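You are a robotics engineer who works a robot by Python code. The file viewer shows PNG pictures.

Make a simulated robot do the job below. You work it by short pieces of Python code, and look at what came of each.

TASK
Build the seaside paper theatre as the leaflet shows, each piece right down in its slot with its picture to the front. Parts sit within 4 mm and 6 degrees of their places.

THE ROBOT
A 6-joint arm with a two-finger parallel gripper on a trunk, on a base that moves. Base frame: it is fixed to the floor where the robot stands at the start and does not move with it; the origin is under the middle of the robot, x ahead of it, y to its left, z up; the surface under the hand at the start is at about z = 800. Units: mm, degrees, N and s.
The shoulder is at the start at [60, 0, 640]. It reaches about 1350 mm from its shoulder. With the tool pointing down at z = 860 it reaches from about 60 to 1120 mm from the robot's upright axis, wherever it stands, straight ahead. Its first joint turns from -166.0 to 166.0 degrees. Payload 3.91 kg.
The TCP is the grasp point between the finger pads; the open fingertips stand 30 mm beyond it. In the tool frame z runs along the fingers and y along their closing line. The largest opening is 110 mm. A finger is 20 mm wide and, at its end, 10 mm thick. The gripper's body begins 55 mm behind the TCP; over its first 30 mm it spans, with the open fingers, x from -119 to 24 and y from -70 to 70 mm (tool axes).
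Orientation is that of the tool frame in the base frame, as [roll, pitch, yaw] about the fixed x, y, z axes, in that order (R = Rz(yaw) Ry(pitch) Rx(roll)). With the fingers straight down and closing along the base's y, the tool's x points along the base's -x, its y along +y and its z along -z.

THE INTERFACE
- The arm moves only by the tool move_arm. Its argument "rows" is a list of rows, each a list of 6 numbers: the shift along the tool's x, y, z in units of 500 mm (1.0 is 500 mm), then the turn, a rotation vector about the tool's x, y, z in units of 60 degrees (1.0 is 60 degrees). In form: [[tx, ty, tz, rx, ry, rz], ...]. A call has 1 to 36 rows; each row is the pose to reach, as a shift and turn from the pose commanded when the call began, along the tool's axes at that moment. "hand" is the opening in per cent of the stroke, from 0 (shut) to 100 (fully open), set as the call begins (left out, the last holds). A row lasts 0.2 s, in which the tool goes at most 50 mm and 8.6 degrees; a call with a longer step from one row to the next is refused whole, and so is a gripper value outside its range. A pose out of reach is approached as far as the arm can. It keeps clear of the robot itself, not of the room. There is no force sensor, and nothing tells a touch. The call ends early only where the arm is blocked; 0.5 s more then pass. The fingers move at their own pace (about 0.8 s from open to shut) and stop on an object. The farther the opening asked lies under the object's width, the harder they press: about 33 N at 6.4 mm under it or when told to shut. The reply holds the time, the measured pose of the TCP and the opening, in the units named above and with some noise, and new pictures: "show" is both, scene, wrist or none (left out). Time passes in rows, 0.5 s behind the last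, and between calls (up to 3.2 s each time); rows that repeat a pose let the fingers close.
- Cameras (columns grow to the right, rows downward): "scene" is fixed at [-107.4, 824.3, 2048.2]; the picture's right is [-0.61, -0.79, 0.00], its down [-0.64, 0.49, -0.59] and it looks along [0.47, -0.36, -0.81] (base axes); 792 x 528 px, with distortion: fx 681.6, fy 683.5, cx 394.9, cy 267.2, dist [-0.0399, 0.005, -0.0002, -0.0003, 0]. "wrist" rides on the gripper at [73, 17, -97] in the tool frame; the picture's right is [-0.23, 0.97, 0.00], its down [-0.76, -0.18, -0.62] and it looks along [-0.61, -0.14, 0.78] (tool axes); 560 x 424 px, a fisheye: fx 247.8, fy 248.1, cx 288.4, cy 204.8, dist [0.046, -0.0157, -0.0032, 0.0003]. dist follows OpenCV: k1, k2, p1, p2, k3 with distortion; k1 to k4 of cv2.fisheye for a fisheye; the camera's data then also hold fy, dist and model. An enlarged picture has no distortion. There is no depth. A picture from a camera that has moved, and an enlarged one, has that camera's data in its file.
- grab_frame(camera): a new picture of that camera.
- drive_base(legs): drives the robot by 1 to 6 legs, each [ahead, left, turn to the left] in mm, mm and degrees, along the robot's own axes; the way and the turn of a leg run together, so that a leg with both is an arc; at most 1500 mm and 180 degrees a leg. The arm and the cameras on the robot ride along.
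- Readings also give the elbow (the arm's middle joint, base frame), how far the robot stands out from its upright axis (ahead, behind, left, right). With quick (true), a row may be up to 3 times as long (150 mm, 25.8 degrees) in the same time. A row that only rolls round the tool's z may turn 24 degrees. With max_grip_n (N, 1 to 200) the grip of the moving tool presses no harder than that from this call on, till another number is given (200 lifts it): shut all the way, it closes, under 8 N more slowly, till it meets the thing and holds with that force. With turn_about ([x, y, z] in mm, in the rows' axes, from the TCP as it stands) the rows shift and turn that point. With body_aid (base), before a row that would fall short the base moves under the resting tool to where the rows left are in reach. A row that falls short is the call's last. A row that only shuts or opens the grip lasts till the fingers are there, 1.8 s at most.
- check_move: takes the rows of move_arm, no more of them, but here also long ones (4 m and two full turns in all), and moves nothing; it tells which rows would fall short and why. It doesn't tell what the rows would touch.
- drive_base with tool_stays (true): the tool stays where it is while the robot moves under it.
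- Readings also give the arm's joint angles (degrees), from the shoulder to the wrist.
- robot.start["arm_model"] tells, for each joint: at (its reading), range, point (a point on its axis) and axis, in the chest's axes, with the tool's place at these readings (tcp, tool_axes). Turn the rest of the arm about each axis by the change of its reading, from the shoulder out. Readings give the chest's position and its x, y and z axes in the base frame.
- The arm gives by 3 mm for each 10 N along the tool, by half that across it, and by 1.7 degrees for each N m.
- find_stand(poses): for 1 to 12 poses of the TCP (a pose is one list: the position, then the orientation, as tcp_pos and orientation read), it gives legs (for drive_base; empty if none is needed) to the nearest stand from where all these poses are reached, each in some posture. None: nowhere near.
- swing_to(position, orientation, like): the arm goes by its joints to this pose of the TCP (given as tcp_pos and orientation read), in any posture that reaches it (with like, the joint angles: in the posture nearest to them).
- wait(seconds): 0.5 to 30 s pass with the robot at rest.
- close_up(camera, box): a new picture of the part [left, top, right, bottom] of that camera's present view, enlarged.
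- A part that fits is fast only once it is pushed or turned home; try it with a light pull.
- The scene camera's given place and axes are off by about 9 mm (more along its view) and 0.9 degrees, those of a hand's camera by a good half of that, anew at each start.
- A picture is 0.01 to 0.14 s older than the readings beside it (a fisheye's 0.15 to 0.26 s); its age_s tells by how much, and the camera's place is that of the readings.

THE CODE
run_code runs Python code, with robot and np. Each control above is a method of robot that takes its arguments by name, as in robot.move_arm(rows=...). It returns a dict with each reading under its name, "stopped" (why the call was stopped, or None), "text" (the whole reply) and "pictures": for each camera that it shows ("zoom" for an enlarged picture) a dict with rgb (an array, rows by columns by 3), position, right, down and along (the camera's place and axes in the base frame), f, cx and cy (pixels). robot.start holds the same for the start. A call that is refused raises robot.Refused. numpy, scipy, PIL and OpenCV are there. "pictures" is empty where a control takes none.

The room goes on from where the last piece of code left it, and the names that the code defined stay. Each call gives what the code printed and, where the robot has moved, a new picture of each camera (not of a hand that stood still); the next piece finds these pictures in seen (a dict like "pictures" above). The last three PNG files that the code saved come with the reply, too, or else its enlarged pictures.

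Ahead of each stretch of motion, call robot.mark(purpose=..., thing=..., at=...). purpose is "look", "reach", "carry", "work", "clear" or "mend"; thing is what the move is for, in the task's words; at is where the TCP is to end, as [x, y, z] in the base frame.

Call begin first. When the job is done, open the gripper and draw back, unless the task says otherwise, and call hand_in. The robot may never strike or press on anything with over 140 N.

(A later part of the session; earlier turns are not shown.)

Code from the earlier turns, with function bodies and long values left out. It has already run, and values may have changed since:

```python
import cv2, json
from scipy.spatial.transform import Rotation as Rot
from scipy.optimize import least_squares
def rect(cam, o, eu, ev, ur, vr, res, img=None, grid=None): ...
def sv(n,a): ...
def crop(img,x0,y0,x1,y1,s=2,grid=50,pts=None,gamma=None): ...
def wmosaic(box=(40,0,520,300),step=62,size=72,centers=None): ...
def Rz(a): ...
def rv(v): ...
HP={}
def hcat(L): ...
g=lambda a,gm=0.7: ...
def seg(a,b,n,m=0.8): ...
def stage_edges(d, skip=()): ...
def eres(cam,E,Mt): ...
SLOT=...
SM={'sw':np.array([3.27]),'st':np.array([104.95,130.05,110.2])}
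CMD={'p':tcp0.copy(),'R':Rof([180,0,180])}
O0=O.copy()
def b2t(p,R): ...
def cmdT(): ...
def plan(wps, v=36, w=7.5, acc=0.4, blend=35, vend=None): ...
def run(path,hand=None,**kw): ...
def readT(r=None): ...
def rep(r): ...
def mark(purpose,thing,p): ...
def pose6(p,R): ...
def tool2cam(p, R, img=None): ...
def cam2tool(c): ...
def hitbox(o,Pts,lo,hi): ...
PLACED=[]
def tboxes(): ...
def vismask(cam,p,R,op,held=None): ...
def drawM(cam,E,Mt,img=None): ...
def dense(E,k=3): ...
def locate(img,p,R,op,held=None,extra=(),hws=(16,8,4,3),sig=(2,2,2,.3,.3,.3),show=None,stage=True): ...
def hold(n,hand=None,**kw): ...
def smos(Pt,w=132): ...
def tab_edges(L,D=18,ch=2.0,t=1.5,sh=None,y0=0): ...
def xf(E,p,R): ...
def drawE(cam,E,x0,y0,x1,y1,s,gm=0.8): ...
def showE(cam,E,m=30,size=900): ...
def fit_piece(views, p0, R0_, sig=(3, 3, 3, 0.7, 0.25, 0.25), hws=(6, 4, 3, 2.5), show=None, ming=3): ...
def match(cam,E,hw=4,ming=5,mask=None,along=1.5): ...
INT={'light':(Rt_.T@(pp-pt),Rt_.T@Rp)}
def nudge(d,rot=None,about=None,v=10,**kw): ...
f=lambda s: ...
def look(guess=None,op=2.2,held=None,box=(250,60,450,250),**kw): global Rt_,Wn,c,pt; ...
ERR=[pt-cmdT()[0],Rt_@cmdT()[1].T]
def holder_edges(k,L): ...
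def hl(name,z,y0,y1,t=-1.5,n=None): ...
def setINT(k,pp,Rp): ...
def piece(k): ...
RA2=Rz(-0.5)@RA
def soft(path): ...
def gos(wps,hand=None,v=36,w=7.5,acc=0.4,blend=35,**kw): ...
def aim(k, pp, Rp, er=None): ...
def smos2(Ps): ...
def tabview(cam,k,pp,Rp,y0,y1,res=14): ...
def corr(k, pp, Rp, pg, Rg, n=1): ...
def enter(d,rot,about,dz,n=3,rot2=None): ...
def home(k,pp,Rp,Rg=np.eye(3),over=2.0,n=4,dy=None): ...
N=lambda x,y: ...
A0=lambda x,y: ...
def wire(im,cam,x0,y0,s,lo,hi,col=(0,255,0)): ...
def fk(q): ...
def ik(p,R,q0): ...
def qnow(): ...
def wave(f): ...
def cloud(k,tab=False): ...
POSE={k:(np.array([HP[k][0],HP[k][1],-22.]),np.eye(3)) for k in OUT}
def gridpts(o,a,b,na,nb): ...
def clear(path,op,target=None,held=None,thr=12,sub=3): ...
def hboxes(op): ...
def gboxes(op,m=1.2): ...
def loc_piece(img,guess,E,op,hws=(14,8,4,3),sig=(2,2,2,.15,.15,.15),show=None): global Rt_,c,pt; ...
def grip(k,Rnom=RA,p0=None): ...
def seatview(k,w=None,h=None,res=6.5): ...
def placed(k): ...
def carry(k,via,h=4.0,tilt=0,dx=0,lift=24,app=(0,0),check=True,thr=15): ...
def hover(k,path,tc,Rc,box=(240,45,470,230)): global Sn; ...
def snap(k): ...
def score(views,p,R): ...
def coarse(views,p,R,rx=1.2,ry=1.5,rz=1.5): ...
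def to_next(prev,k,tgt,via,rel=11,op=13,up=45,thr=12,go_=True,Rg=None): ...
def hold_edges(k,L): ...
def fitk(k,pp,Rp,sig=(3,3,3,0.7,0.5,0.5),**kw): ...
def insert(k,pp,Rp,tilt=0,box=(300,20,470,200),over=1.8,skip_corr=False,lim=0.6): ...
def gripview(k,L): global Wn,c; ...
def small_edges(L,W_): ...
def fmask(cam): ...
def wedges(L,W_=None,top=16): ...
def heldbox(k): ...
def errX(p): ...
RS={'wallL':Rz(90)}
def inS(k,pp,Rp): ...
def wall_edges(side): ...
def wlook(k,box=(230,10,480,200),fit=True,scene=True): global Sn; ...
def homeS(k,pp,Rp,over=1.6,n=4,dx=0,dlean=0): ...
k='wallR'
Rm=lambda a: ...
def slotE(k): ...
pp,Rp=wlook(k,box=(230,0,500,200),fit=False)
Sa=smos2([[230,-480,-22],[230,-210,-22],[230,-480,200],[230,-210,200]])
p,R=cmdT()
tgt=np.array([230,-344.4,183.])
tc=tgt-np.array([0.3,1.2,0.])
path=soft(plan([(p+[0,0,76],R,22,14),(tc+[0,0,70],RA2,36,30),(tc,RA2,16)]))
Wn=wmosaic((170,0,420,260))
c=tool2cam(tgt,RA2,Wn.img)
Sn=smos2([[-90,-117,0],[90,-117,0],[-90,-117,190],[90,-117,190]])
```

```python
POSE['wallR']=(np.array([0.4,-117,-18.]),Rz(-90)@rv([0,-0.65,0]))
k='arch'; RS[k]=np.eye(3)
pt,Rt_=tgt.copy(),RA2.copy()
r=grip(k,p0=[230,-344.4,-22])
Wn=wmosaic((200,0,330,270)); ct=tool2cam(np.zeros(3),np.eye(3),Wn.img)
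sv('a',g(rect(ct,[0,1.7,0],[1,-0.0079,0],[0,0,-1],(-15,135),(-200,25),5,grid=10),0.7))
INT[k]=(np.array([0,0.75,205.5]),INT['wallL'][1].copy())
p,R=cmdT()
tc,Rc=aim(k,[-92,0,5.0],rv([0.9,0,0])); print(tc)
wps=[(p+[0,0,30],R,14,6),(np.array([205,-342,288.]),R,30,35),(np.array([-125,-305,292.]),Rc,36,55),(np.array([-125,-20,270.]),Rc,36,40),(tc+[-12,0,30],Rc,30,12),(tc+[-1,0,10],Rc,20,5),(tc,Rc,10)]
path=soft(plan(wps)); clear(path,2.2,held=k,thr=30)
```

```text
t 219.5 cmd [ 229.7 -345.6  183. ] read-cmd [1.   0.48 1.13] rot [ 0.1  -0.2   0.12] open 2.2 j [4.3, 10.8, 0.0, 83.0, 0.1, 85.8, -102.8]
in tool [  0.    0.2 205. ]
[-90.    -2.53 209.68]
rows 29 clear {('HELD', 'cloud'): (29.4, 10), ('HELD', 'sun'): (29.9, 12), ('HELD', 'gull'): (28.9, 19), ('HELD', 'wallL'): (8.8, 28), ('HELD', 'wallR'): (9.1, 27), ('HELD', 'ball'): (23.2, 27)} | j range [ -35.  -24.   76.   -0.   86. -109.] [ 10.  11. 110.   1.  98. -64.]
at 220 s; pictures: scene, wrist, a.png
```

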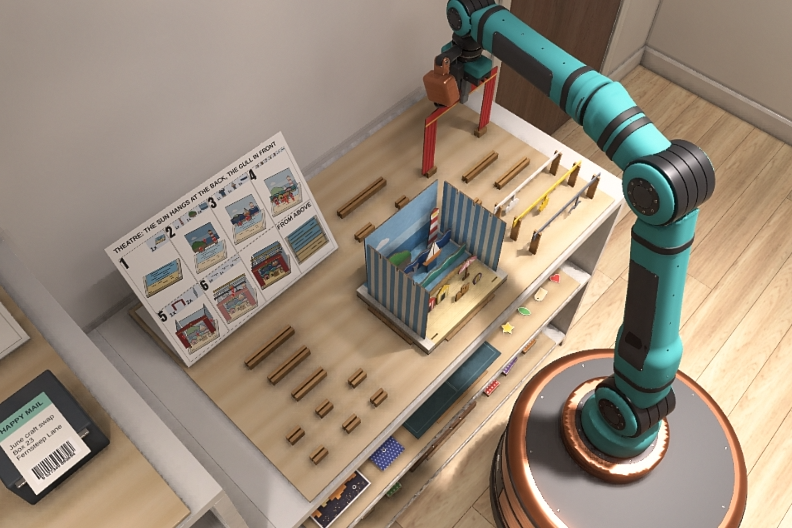

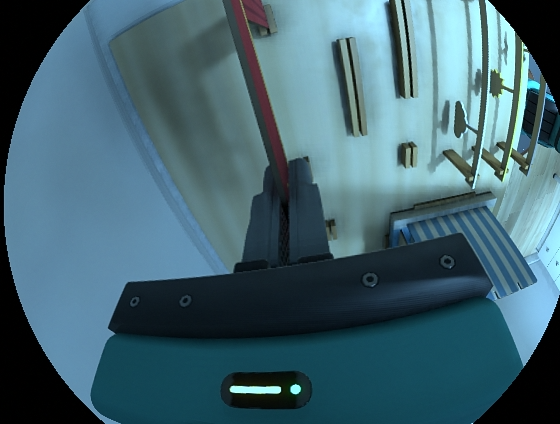

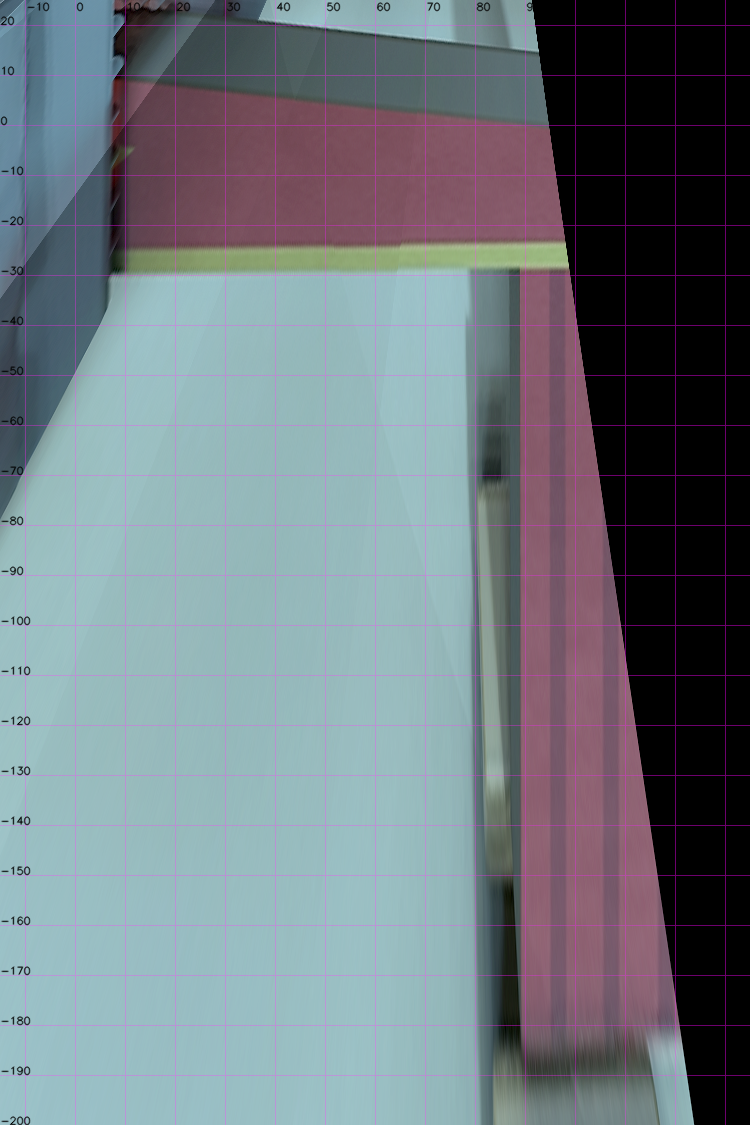

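```python
INT[k]=(np.array([1.0,0.75,206.0]),INT[k][1])
tc,Rc=aim(k,[-92.3,0,4.6],rv([0.9,0,0])); print(tc)
wps=[(p+[0,0,30],R,14,6),(np.array([205,-342,288.]),R,30,35),(np.array([-125,-305,292.]),Rc,36,55),(np.array([-125,-20,270.]),Rc,36,40),(tc+[-12,0,30],Rc,30,12),(tc+[-1,0,10],Rc,20,5),(tc,Rc,10)]
path=soft(plan(wps))
mark('carry','red arch',tc-[0,0,23]); r=run(path+[path[-1]])
AH=[([-130,-4,-15],[130,2.7,32]),([86,-4,-15],[131,2.7,209]),([-131,-4,-15],[-86,2.7,209])]
Wn=wmosaic((130,0,380,250))
c,pt,Rt_=locate(Wn.img,tc+errX(tc),rv([-0.1,-0.12,-0.1])@Rc,2.2,held=AH,show='c',sig=(3,3,2,.4,.4,.4))
ERR[0]=pt-cmdT()[0]; ERR[1]=Rt_@cmdT()[1].T
pp,Rp=piece(k); print(pp+Rp@[0,-98,0],pp+Rp@[0,98,0])
def V(n,y,z0,z1,t=-1.5,N=10,m=1.2): return (n,)+seg([t,y,z0],[t,y,z1],N,m)+(None,)
ea=dict(botR=hl('botR',0,-104.6,-91.4,n=10),botL=hl('botL',0,91.4,104.6,n=8),shR=hl('shR',18,-120,-107,n=8),shL=hl('shL',18,107,128,n=8),shR2=hl('shR2',18,-106,-90,n=8),shL2=hl('shL2',18,90,106,n=8),
  beam=hl('beam',176,-86,-12,n=30),inR=V('inR',-88,18,170,N=25),inL=V('inL',88,18,150,N=25),outL=V('outL',128,18,150,N=25),outR=V('outR',-128,18,150,N=25),
  tRo=V('tRo',-106.6,2,18,N=6),tRi=V('tRi',-89.4,2,18,N=6),tLo=V('tLo',106.6,2,18,N=6),tLi=V('tLi',89.4,2,18,N=6))
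Sn=smos2([[-92,-130,0],[-92,130,0],[-92,-130,200],[-92,130,200]])
sv('a',g(drawE(c,xf([ea[n] for n in ('botR','shR','shR2','inR','tRo','tRi','beam')],pp,Rp),1400,0,1700,260,4),0.8)); sv('b',showE(Sn,xf(list(ea.values()),pp,Rp),size=1300))
```

```text
[-90.3   -1.54 209.8 ]
t 225.6 cmd [-90.3   -1.54 209.8 ] read-cmd [-0.47 -0.22 -0.36] rot [-0.05  0.18  0.24] open 2.2 j [-34.8, -17.8, 0.0, 109.7, 0.7, 87.7, -64.2]
n 54 inl 53 rms 0.24 sd [0.43 0.6  0.21 0.09 0.06 0.05] | tool [-92.79  -4.45 211.82] true-cmd [-2.49 -2.91  2.03] rot [ 0.69 -0.14  0.12]
piece [-92.41   0.09   5.87] [ 1.68 -0.02  0.22]
[-92.03 -97.87   2.99] [-92.78  98.04   8.75]
at 226 s; pictures: scene, wrist, c.png, a.png, b.png
```

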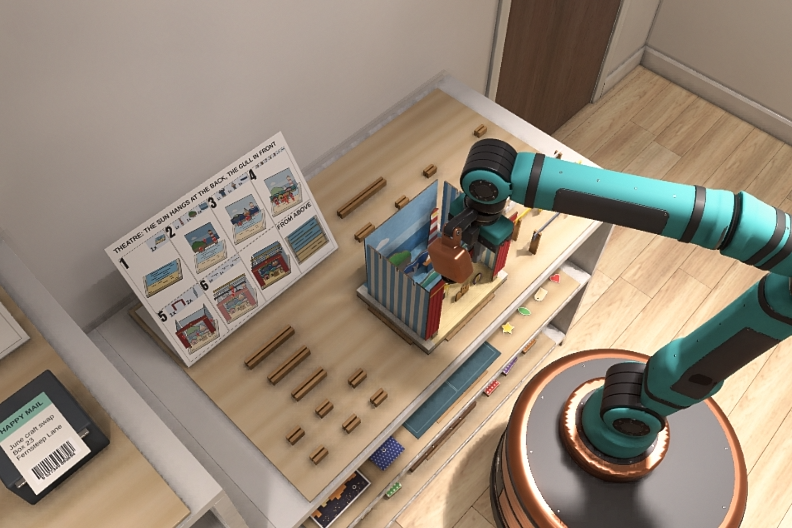

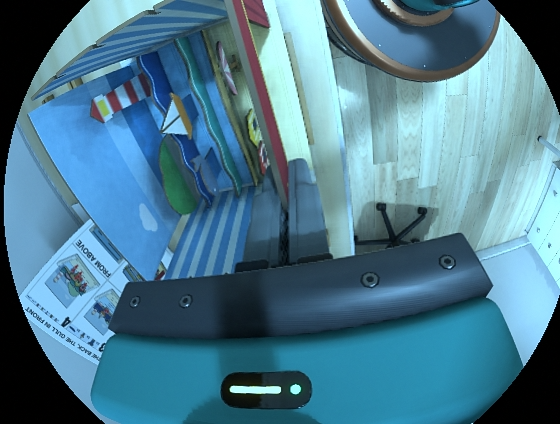

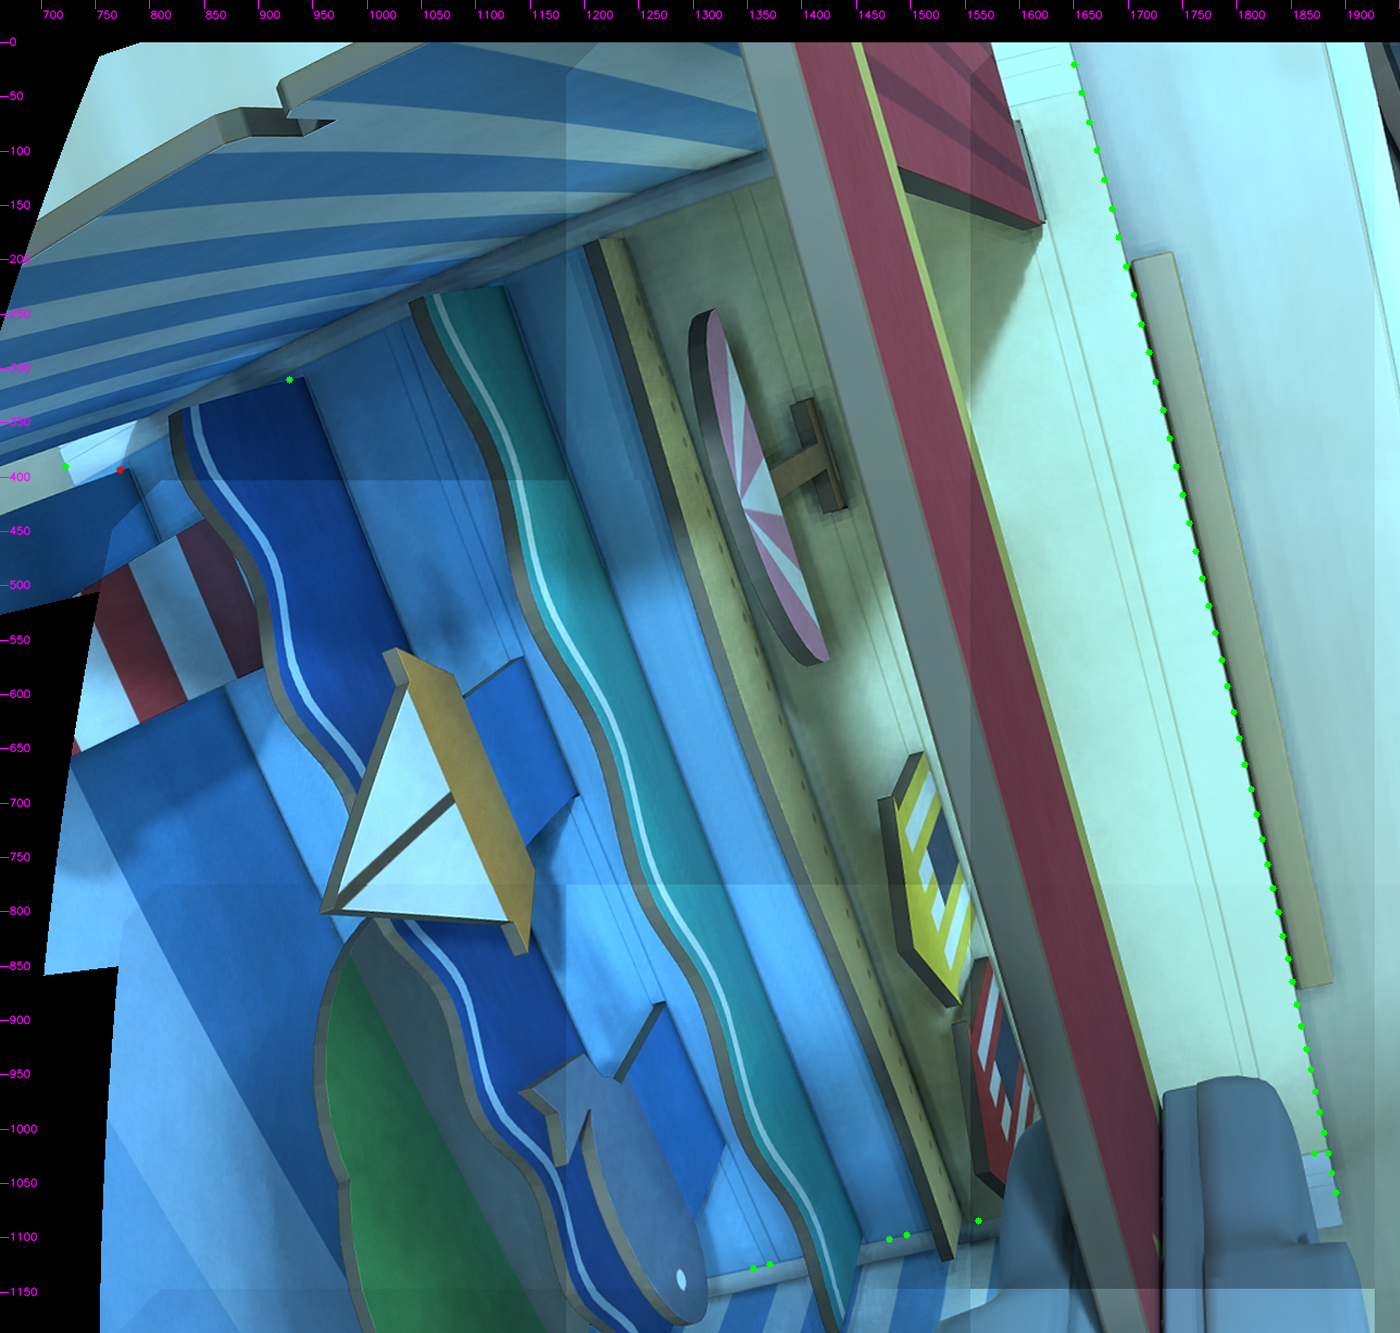

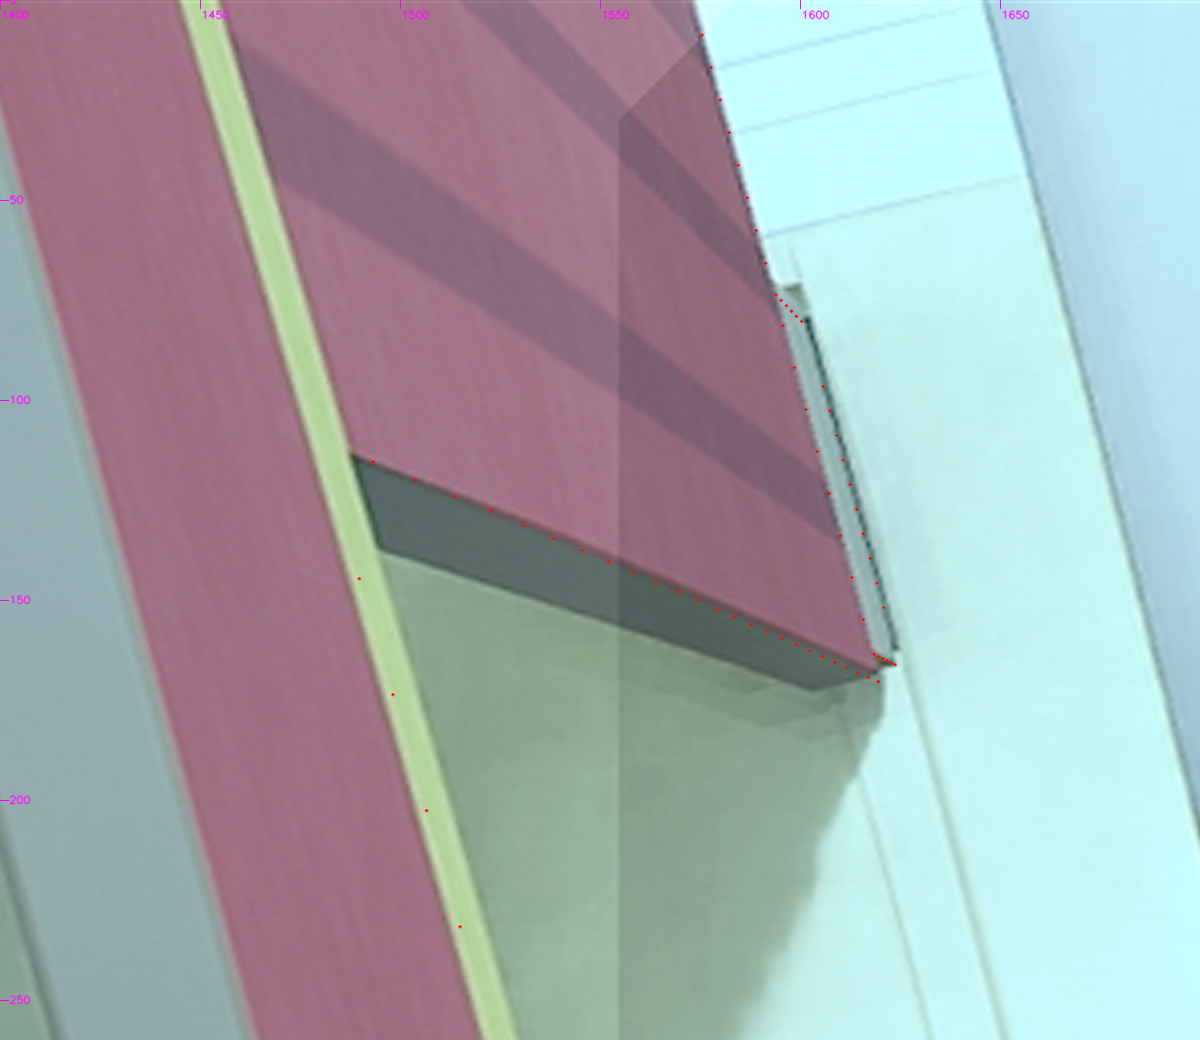

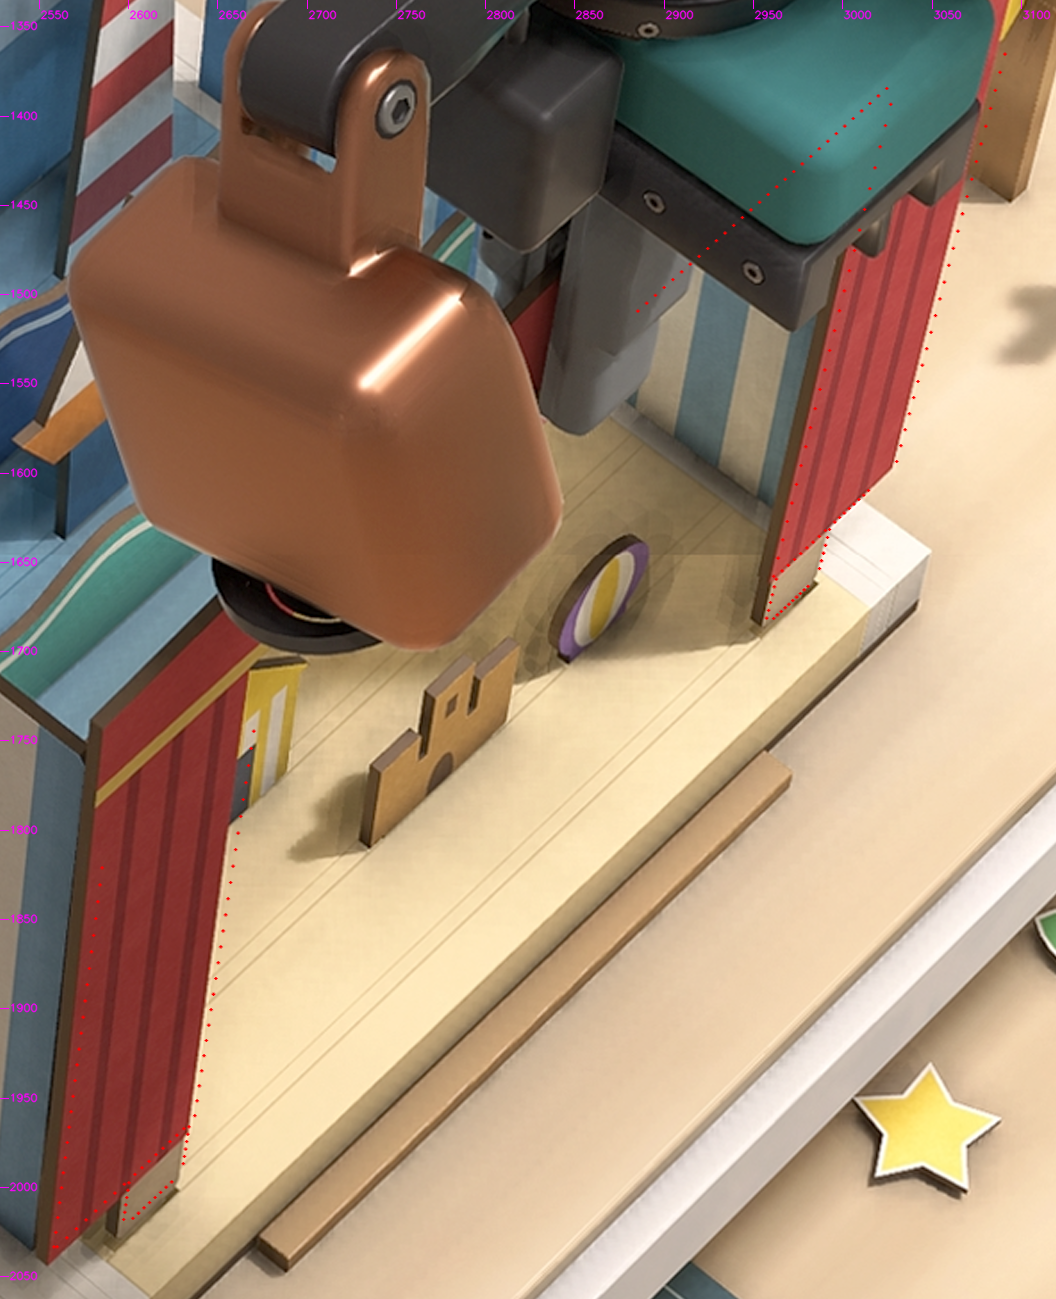

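```python
def ridge(cam,P,Tn,hw=4,dark=True):
    # thin dark line: returns points (px) on it, near the projected points
    q=cam.proj(P); q2=cam.proj(P+Tn*0.5); t=(q2-q); t/=np.linalg.norm(t,axis=1)[:,None]; n=np.stack([-t[:,1],t[:,0]],-1)
    G=cam.img.astype(np.float32).mean(2); s=np.arange(-hw-3,hw+3.01,0.25); out=[]; idx=[]
    for i in range(len(q)):
        uv=q[i]+s[None,:,None]*n[i]+np.arange(-5,5.1,1)[:,None,None]*t[i]
        if uv.min()<3: continue
        pr=cv2.remap(G,uv[...,0].astype(np.float32),uv[...,1].astype(np.float32),cv2.INTER_CUBIC).mean(0)
        rsp=0.5*(pr[:-20]+pr[20:])-pr[10:-10]; side=abs(pr[:-20]-pr[20:]); j=int(np.argmax(rsp-0.4*side)); ss=s[10:-10]
        if 0<j<len(rsp)-1 and rsp[j]>3 and rsp[j]>side[j]*0.8:
            d=0.5*(rsp[j-1]-rsp[j+1])/(rsp[j-1]-2*rsp[j]+rsp[j+1]); out.append(q[i]+(ss[j]+0.25*np.clip(d,-1,1))*n[i]); idx.append(i)
    return np.array(idx,int),np.array(out).reshape(-1,2)
def lres(cam,P,Tn,uv):
    q=cam.proj(P); t=cam.proj(P+Tn*0.5)-q; t/=np.linalg.norm(t,axis=1)[:,None]; return (uv-q)[:,0]*-t[:,1]+(uv-q)[:,1]*t[:,0]
print(SM['st'],SM['sw'],SM['sl_archR'],SM['sl_archL'])
by=SM['st'][2]
SEAM=[seg([-92+s*1.7,-78,0],[-92+s*1.7,70,0],20,1) for s in (1,-1)]+[seg([-104,-by,0],[-95,-by,0],4,1)]+[seg([-104,-117+s*1.7,0],[-95,-117+s*1.7,0],4,1) for s in (1,-1)]
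def joint(k,img,Sn,Ew,Es,held,pt0,Rt0,pp0,Rp0,sigI=(.7,.3,.7,.2,.3,.2),sigC=(2,2,1.0,.2,.2,.3),hws=(6,4,3,2),seams=SEAM,extra=()):
    ES=dense(stage_edges(SM,skip=list(SLOT)))+list(extra); c0=tool2cam(pt0,Rt0,img); x=np.zeros(12)
    pc,Rc_=cmdT(); pn=pc+errX(pc); Rn=rv([-0.1,-0.12,-0.1])@Rc_
    def un(x):
        c=tool2cam(pt0+x[:3],rv(x[3:6])@Rt0,img); return c,pt0+x[:3],rv(x[3:6])@Rt0,pp0+x[6:9],rv(x[9:])@Rp0
    for hw in hws:
        c,pt,Rt,pp,Rp=un(x); mk=vismask(c,pt,Rt,2.2,held)
        Ms=match(c,ES,hw,4,mk); Mw=match(c,xf(Ew,pp,Rp),min(hw,3),3,None,along=1.5); Mc=match(Sn,xf(Es,pp,Rp),hw,3,None,along=1.5) if Es else None
        Rr=[ridge(c,P,Tn,hw) for P,Tn in seams]; fs=max(0.4,hw/8)
        def parts(x):
            c,pt,Rt,pp,Rp=un(x)
            return [eres(c,ES,Ms),np.concatenate([lres(c,P[i],Tn[i],uv) for (P,Tn),(i,uv) in zip(seams,Rr) if len(i)]+[np.zeros(0)]),eres(c,xf(Ew,pp,Rp),Mw),eres(Sn,xf(Es,pp,Rp),Mc) if Es else np.zeros(0)]
        def f(x):
            c,pt,Rt,pp,Rp=un(x); r=np.concatenate([a*w for a,w in zip(parts(x),(1,1,0.7,0.6))])/fs
            a=np.r_[Rt.T@(pp-pt)-INT[k][0],Rot.from_matrix(Rt.T@Rp@INT[k][1].T).as_rotvec(degrees=True)]/np.array(sigI)
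            b=np.r_[pt-pn,Rot.from_matrix(Rt@Rn.T).as_rotvec(degrees=True)]/np.array(sigC)
            return np.r_[np.sign(r)*np.sqrt(4*np.log1p(r*r/4)),a,b]
        o=least_squares(f,x); x=o.x
    c,pt,Rt,pp,Rp=un(x); print('res',[(len(a),round(float(np.sqrt(np.mean(a**2))),2)) if len(a) else None for a in parts(x)])
    for cc,E,M in ((c,Ew,Mw),(Sn,Es,Mc)):
        if not E: continue
        Ex=xf(E,pp,Rp); print('  ',' '.join('%s:%d %.2f/%.2f'%(Ex[m[0]][0],len(m[1]),np.median(eres(cc,Ex,[m])),eres(cc,Ex,[m]).std()) for m in M))
    print('tool',pt,'true-cmd',pt-pc,Rot.from_matrix(Rt@Rc_.T).as_rotvec(degrees=True),'| piece',pp,Rot.from_matrix(Rp).as_rotvec(degrees=True))
    return c,pt,Rt,pp,Rp
Ew=[ea[n] for n in ('shR','shR2','inR')]; Es=[ea[n] for n in ('shR','shL','shR2','shL2','outL','tRo','tLi')]+[V('inL',88,18,100,N=15),V('inR',-88,18,120,N=20),V('outR',-128,18,100,N=20)]
pt0=tc+errX(tc); Rt0=rv([0.1,-0.12,0.1])@Rc
c,pt,Rt_,pp,Rp=joint(k,Wn.img,Sn,Ew,Es,AH,pt0,Rt0,pt0+Rt0@INT[k][0],Rt0@INT[k][1])
print(pp+Rp@[0,-98,0],pp+Rp@[0,98,0])
def archview():
    return hcat([g(rect(Sn,[-93.5,y,0],[0,-1,0],[0,0,1],(-34,34),(-10,36),9,grid=5),0.9) for y in (98,-98)])
sv('a',g(drawE(c,xf([ea[n] for n in ('botR','shR','shR2','inR','tRo','tRi','beam')],pp,Rp)+[('s',P,Tn,None) for P,Tn in SEAM],1500,0,1700,260,4),0.8)); sv('b',showE(Sn,xf(Es+[ea['botR'],ea['botL']],pp,Rp),size=1300)); sv('c',archview())
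```

```text
[104.95 130.05 110.2 ] [3.27] [-92.   -98.    18.77] [-92.    98.    18.77]
res [(15, 0.39), None, (40, 0.28), None]
   shR:7 -0.07/0.03 shR2:8 0.07/0.05 inR:25 0.02/0.34
   
tool [ -20.07   92.88 -212.75] true-cmd [-32.36   5.05  -2.26] [ 0.18 -1.08 -2.2 ] | piece [-21.88  93.73  -6.75] [-113.74  138.96   -1.42]
[74.18 74.37 -5.1 ] [-117.93  113.1    -8.4 ]
at 226 s; pictures: a.png, b.png, c.png
```

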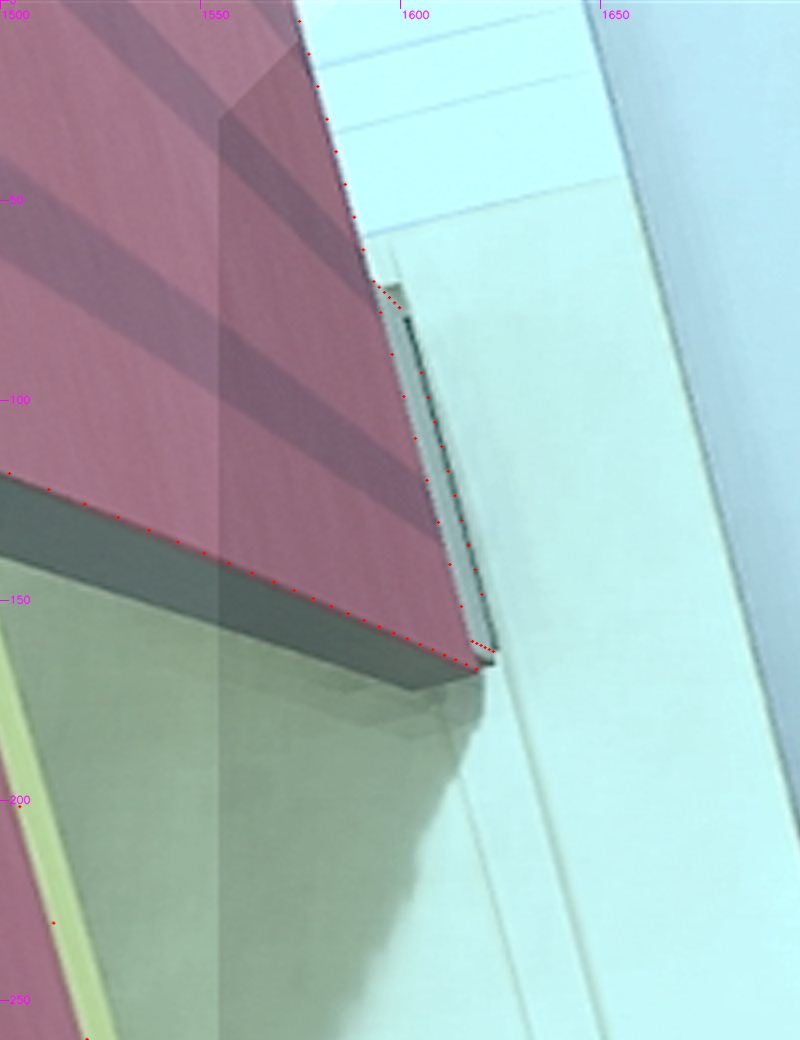

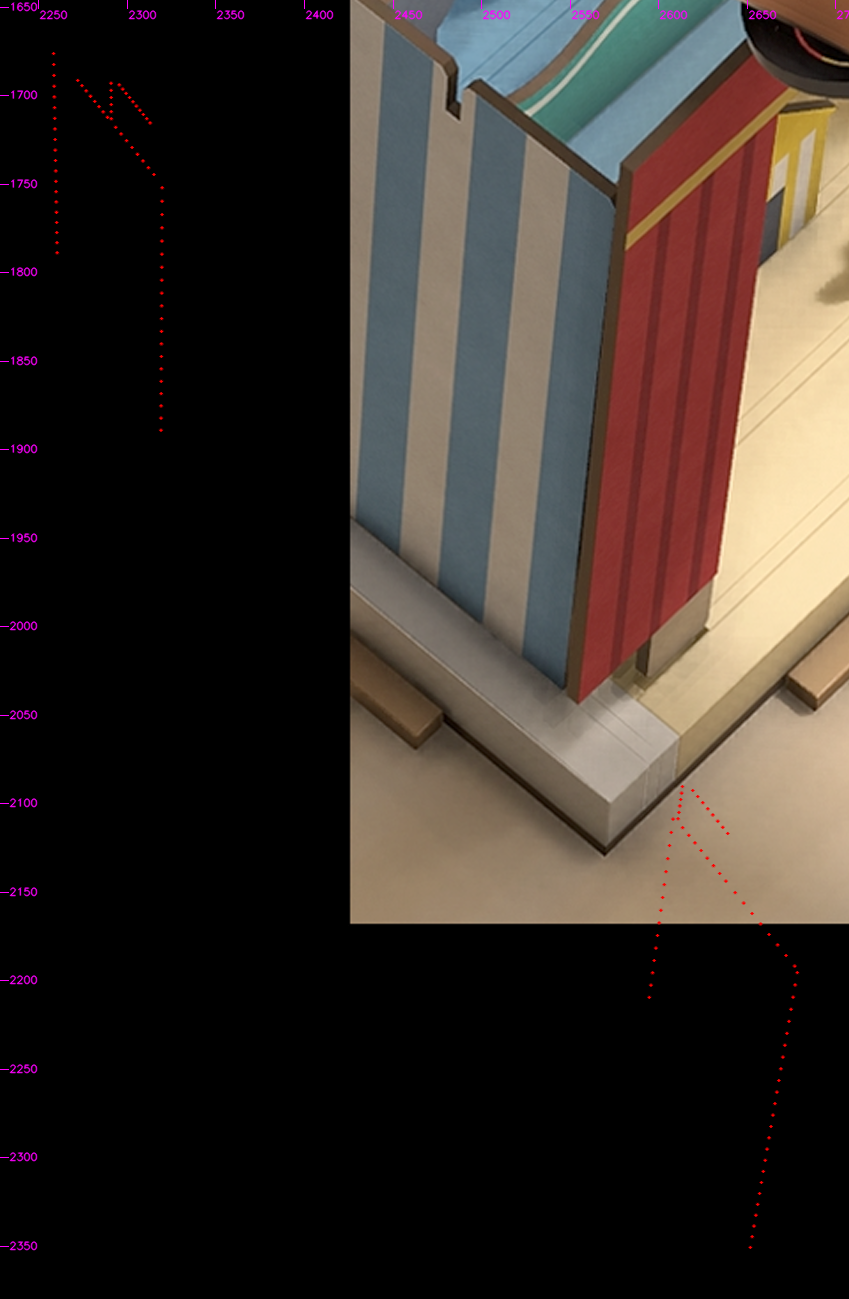

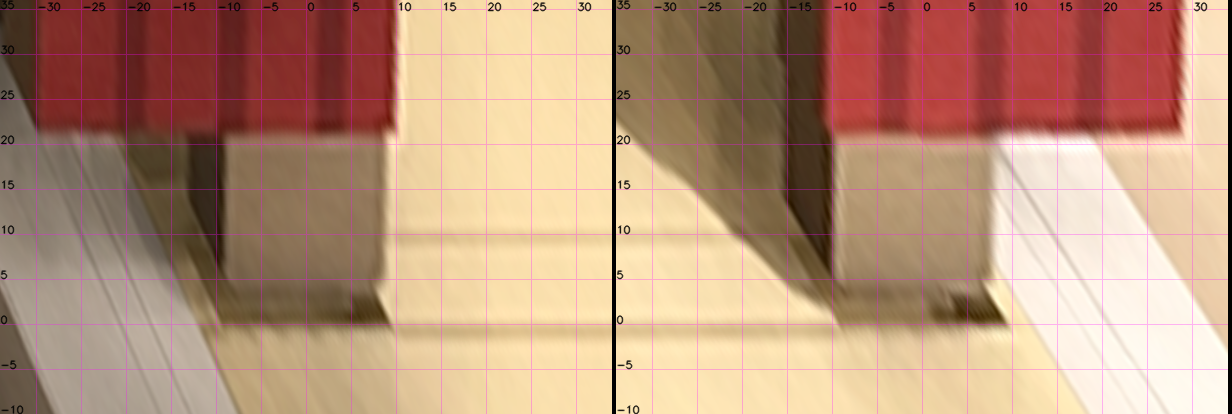

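```python
print(cmdT()[0],CMD, tc, Rc)
```

```text
[  12.29   87.83 -210.49] {'p': array([ 399.13,  237.2 , 1040.26]), 'R': array([[ 0.15, -0.99,  0.  ],
       [-0.99, -0.15,  0.02],
       [-0.01, -0.  , -1.  ]])} [-90.3   -1.54 209.8 ] [[-0.   -1.    0.  ]
 [-1.    0.    0.01]
 [-0.01 -0.   -1.  ]]
at 226 s; pictures: none, as the robot has not moved
```

```python
Rt0=CMD['R']@path[-1][1].T
print(Rt0@tc+O0-CMD['p'], cmdT()[0], Rot.from_matrix(Rt0).as_rotvec(degrees=True), b2t(np.zeros(3),np.eye(3))[0])
RT0_KEEP=Rt0.copy(); O0_KEEP=O0.copy()
import types
def names(co):
    s=set(co.co_names)
    for k_ in co.co_consts:
        if isinstance(k_,types.CodeType): s|=names(k_)
    return s
used={}
for n,f_ in list(globals().items()):
    if isinstance(f_,types.FunctionType) and f_.__globals__ is globals():
        for m in names(f_.__code__):
            if m in globals() and not isinstance(globals()[m],(types.FunctionType,types.ModuleType,type)): used.setdefault(m,[]).append(n)
print({m:v[:4] for m,v in used.items()})
```

```text
[0. 0. 0.] [-90.3   -1.54 209.8 ] [ 0.   -0.    8.98] [-521.55 -173.55 -830.47]
{'Z': ['cu'], 'robot': ['cu', 'cub', 'wmosaic', 'run'], 'save': ['cu', 'sv'], 'FM': ['mosaic', 'smos', 'smos2'], 'CYM': ['mosaic', 'smos2'], 'CXM': ['mosaic', 'smos2'], 'WF': ['wmosaic'], 'R': ['wmosaic', 'adj', 'fun', 'toT'], 'ST': ['fun', 'face', 'smos', 'smos2'], 'R0': ['fun'], 'scrS': ['fun'], 'Wg': ['fun'], 'tcp0': ['fun'], 'WT': ['fun'], 'Mg': ['fun'], 'scrW': ['fun'], 'Rt': ['toT'], 'O': ['toT'], 'M0': ['lf'], 'H': ['lf'], 'HP': ['face', 'holder_edges'], 'SLOT0': ['stage_edges'], 'O0': ['t2b', 'b2t', 'fk'], 'Rt0': ['t2b', 'b2t', 'fk'], 'CMD': ['cmdT', 'run'], 'LAST': ['run', 'readT', 'look', 'qnow'], 'LOG': ['run'], 'RA': ['mark', 'fitk'], 'Wm': ['tool2cam',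 'cam2tool'], 'PH': ['tboxes', 'seatview', 'snap'], 'PLACED': ['tboxes', 'locate', 'placed', 'to_next'], 'SLOT': ['tboxes', 'locate', 'heldbox', 'tabview'], 'x': ['locate', 'fit_piece', 'ik', 'joint'], 'SM': ['locate', 'joint'], 'ERR': ['look', 'loc_piece'], 'c': ['look', 'loc_piece', 'fitk', 'gripview'], 'Rt_': ['look', 'grip', 'fmask', 'setINT'], 'HIST': ['look', 'loc_piece'], 'pt': ['look', 'grip', 'fmask', 'setINT'], 'Wn': ['look', 'gripview'], 'ET': ['grip'], 'POSE': ['grip', 'clear', 'placed', 'to_next'], 'INT': ['grip', 'heldbox', 'setINT', 'piece'], 'CLT': ['heldbox', 'clear'], 'CA': ['fk'], 'CH': ['fk'], 'JI': ['fk', 'qnow'], 'AM': ['fk'], 'OUT': ['cloud'], 'FIX': ['clear'], 'CL': ['clear'], 'NAME': ['hover', 'insert', 'to_next'], 'RA2': ['to_next', 'gripview'], 'Sn': ['fitk', 'wlook', 'archview'], 'Ew': ['fitk', 'wlook'], 'Es': ['fitk', 'wlook'], 'tgt': ['gripview'], 'RS': ['inS', 'homeS', 'slotE'], 'Rc': ['Rm']}
at 226 s; pictures: none, as the robot has not moved
```

```python
pg_=tc+errX(tc); Rg_=rv([0.0,-0.12,0.1])@Rc
c,pt,Rt_,pp,Rp=joint(k,Wn.img,Sn,Ew,Es,AH,pg_,Rg_,pg_+Rg_@INT[k][0],Rg_@INT[k][1])
print(pp+Rp@[0,-98,0],pp+Rp@[0,98,0])
sv('a',g(drawE(c,xf([ea[n] for n in ('botR','shR','shR2','inR','tRo','tRi','beam')],pp,Rp)+[('s',P,Tn,None) for P,Tn in SEAM],1500,0,1700,260,4),0.8)); sv('b',showE(Sn,xf(Es+[ea['botR'],ea['botL']],pp,Rp),size=1300))
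```

```text
res [(68, 0.28), (50, 0.39), (40, 0.27), (123, 0.24)]
   shR:7 -0.08/0.03 shR2:8 0.10/0.05 inR:25 -0.02/0.33
   shR:8 -0.18/0.06 shL:7 0.07/0.13 shR2:8 0.01/0.18 shL2:8 0.19/0.09 outL:25 0.02/0.20 tRo:6 -0.22/0.23 tLi:6 -0.25/0.08 inL:15 0.31/0.08 inR:20 -0.13/0.25 outR:20 0.20/0.06
tool [-92.21  -0.26 210.93] true-cmd [-1.92  1.28  1.13] [-0.03  0.02  0.11] | piece [-92.4    1.04   4.2 ] [0.71 0.08 0.2 ]
[-92.05 -96.95   2.98] [-92.74  99.03   5.42]
at 226 s; pictures: a.png, b.png
```

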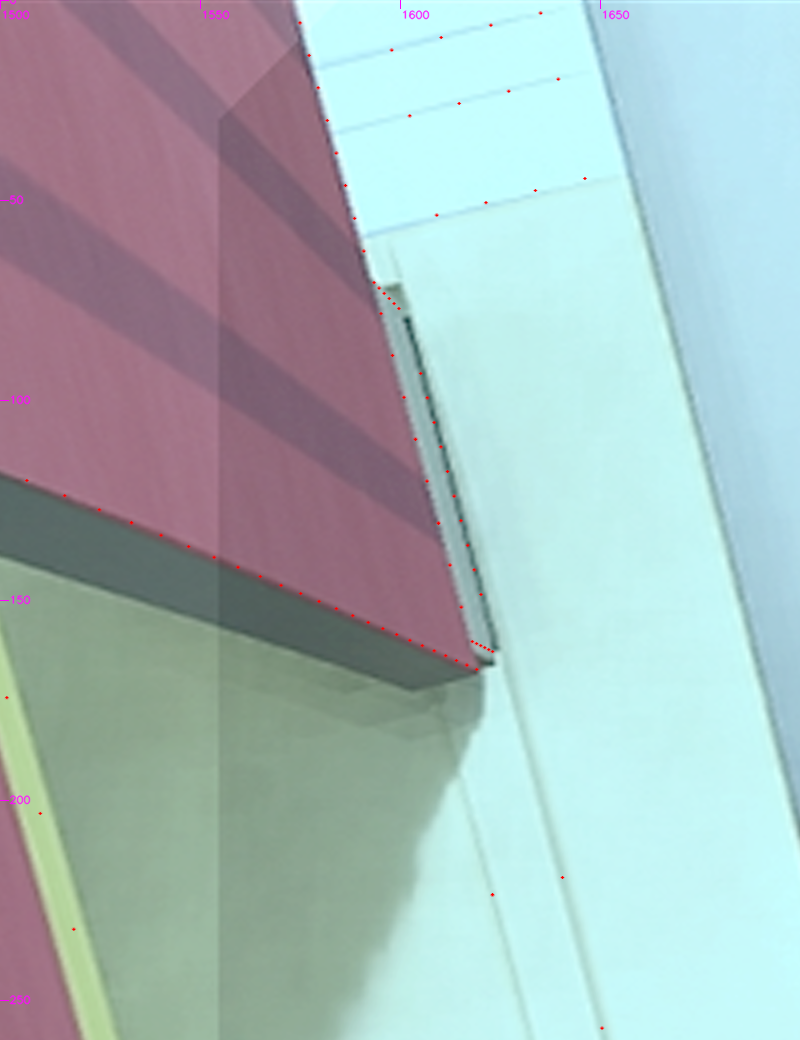

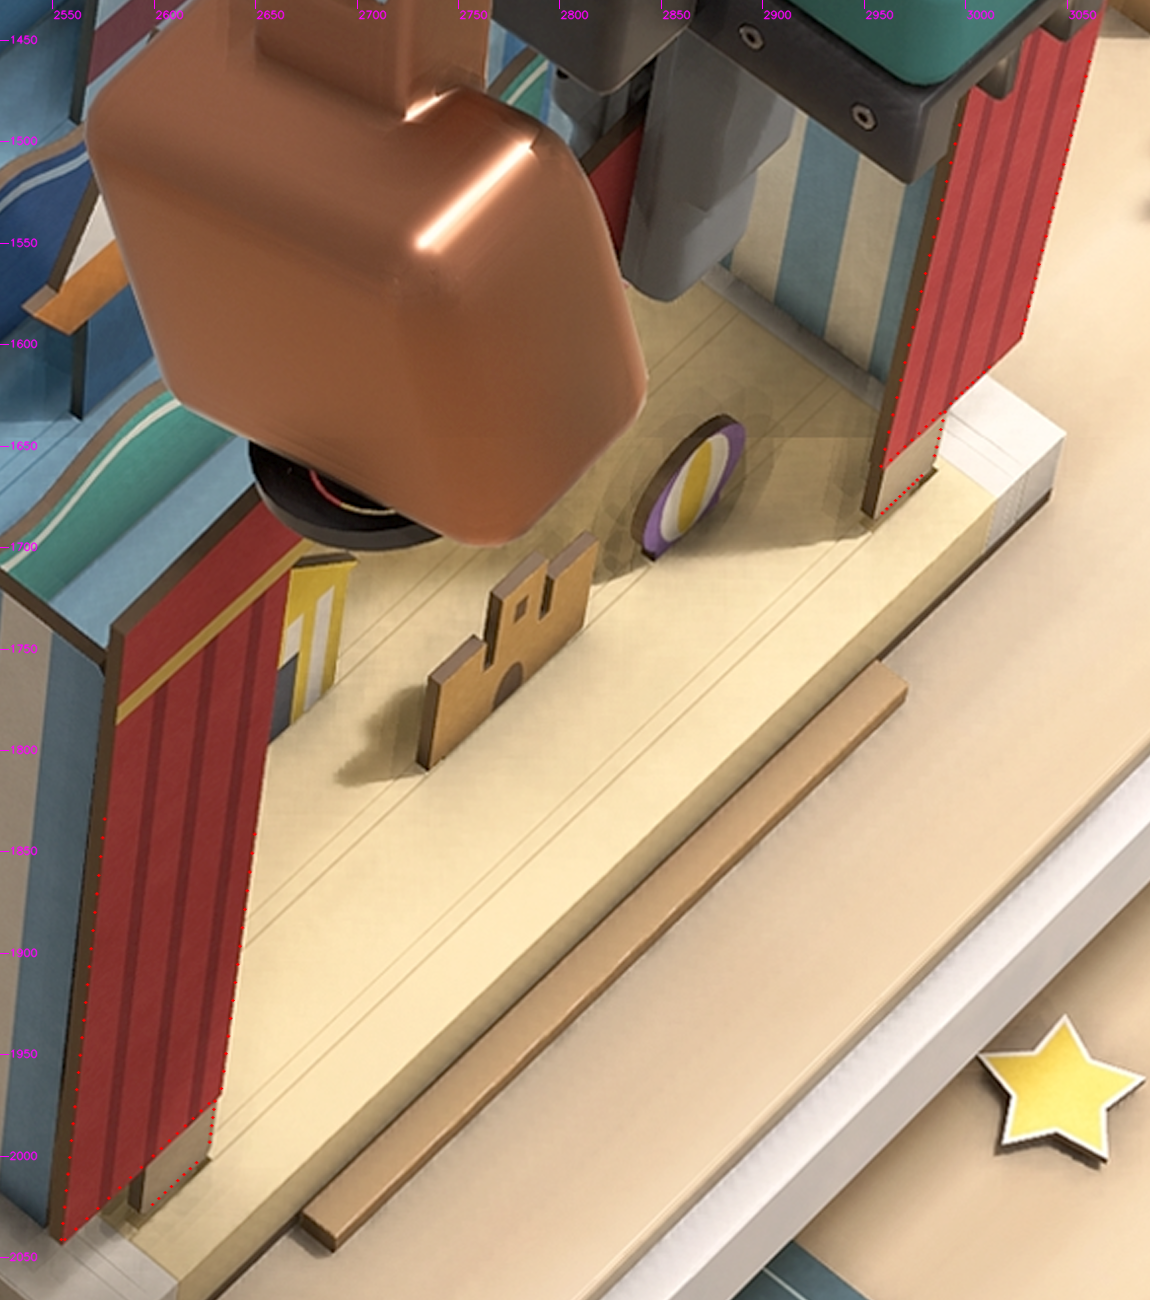

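```python
setINT(k,pp,Rp)
p,R=cmdT()
run(soft([(p+[0.05,0,-1.5],R),(p+[0.05,0,-3.1],R),(p+[0.05,-0.1,-4.4],R)]))
def alook(dp,Es_=None,sigI=(.3,.15,.3,.15,.15,.1)):
    global Wn,Sn,c,pt,Rt_
    Wn=wmosaic((130,0,380,250)); Sn=smos2([[-92,-130,0],[-92,130,0],[-92,-130,200],[-92,130,200]])
    pg_=cmdT()[0]+ERR[0]+dp; Rg_=ERR[1]@cmdT()[1]
    c,pt,Rt_,pp,Rp=joint(k,Wn.img,Sn,Ew,Es if Es_ is None else Es_,AH,pg_,Rg_,pg_+Rg_@INT[k][0],Rg_@INT[k][1],sigI=sigI,sigC=(2,2,1.5,.2,.2,.3))
    ERR[0]=pt-cmdT()[0]; ERR[1]=Rt_@cmdT()[1].T
    print('R tab',pp+Rp@[0,-98,0],'L tab',pp+Rp@[0,98,0])
    sv('a',g(crop(Wn.img,1540,30,1680,220,4),0.8)); sv('c',archview()); return pp,Rp
ERR[0]=np.array([-1.92,1.28,1.13]); ERR[1]=rv([-0.03,0.02,0.11])
Es=[e for e in Es if e[0] not in('tRo',)]
pp,Rp=alook(0)
```

```text
t 226.9 cmd [-90.25  -1.64 205.4 ] read-cmd [-0.23  0.44  0.74] rot [-0.05  0.18  0.24] open 2.2 j [-34.8, -17.8, 0.0, 110.1, 0.7, 87.3, -64.3]
res [(66, 0.29), (50, 0.39), (40, 0.25), (117, 0.22)]
   shR:7 -0.06/0.02 shR2:8 0.12/0.05 inR:25 -0.06/0.30
   shR:8 -0.10/0.08 shL:7 0.01/0.08 shR2:8 -0.11/0.19 shL2:8 0.12/0.08 outL:25 0.02/0.16 tLi:6 -0.31/0.09 inL:15 0.28/0.06 inR:20 -0.12/0.26 outR:20 0.19/0.05
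tool [-91.98  -0.81 206.66] true-cmd [-1.73  0.82  1.27] [-0.03  0.04  0.11] | piece [-92.22   0.49  -0.11] [0.69 0.08 0.2 ]
R tab [-91.88 -97.5   -1.3 ] L tab [-92.56  98.49   1.08]
at 227 s; pictures: scene, wrist, a.png, c.png
```

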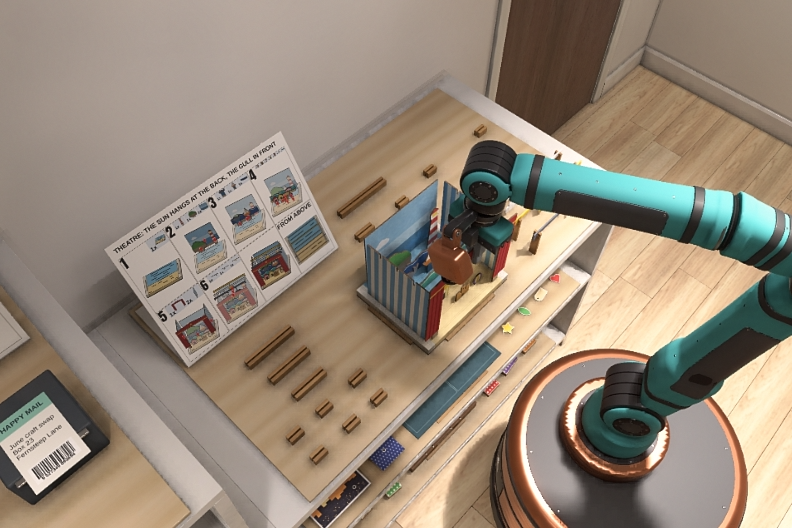

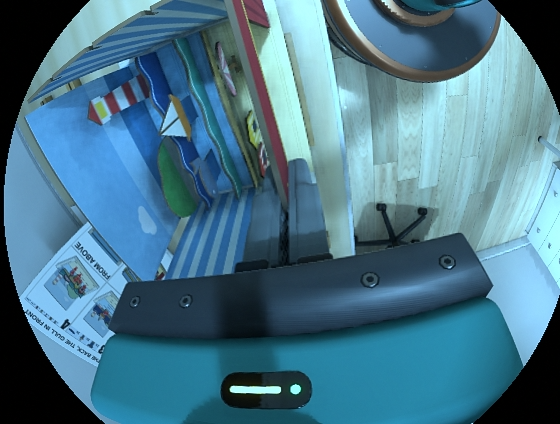

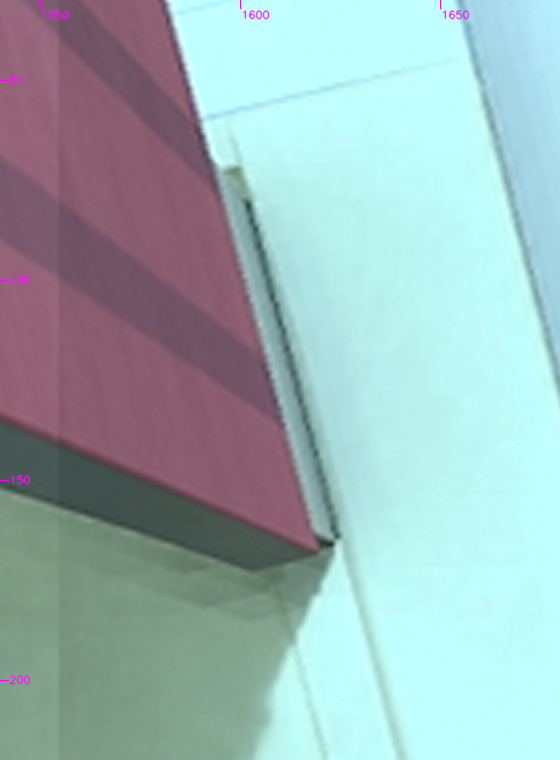

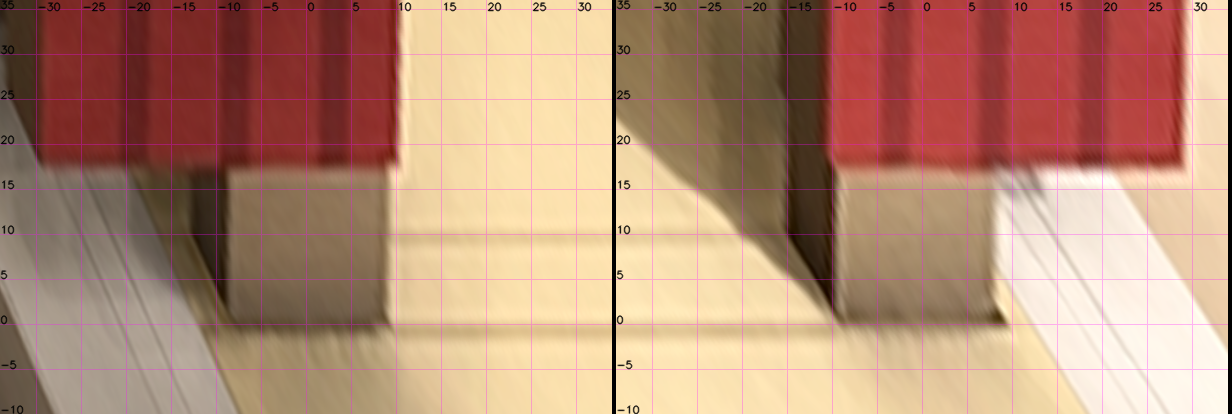

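```python
p,R=cmdT(); R2=Rz(-0.2)@R
run(soft([(p+[0.3,-0.05,-0.1],R2),(p+[0.33,-0.1,-0.7],R2),(p+[0.35,-0.15,-1.6],R2),(p+[0.35,-0.2,-2.7],R2),(p+[0.35,-0.2,-3.8],R2)]))
pp,Rp=alook(0)
```

```text
t 228.4 cmd [-89.9   -1.84 201.6 ] read-cmd [ 0.56 -0.46  1.54] rot [-0.05  0.28  0.05] open 2.2 j [-34.7, -17.8, 0.0, 110.5, 0.7, 86.9, -63.9]
res [(64, 0.27), (50, 0.36), (40, 0.21), (118, 0.31)]
   shR:7 -0.06/0.03 shR2:8 0.05/0.06 inR:25 -0.04/0.26
   shR:8 -0.05/0.12 shL:8 -0.02/0.68 shR2:8 -0.17/0.12 shL2:8 0.12/0.06 outL:25 0.04/0.21 tLi:6 -0.30/0.38 inL:15 0.32/0.08 inR:20 -0.16/0.23 outR:20 0.15/0.05
tool [-91.8   -1.27 203.05] true-cmd [-1.91  0.57  1.46] [-0.04  0.03 -0.09] | piece [-91.86   0.01  -3.64] [ 0.69  0.04 -0.09]
R tab [-92.02 -97.98  -4.82] L tab [-91.71  98.    -2.46]
at 228 s; pictures: scene, wrist, a.png, c.png
```

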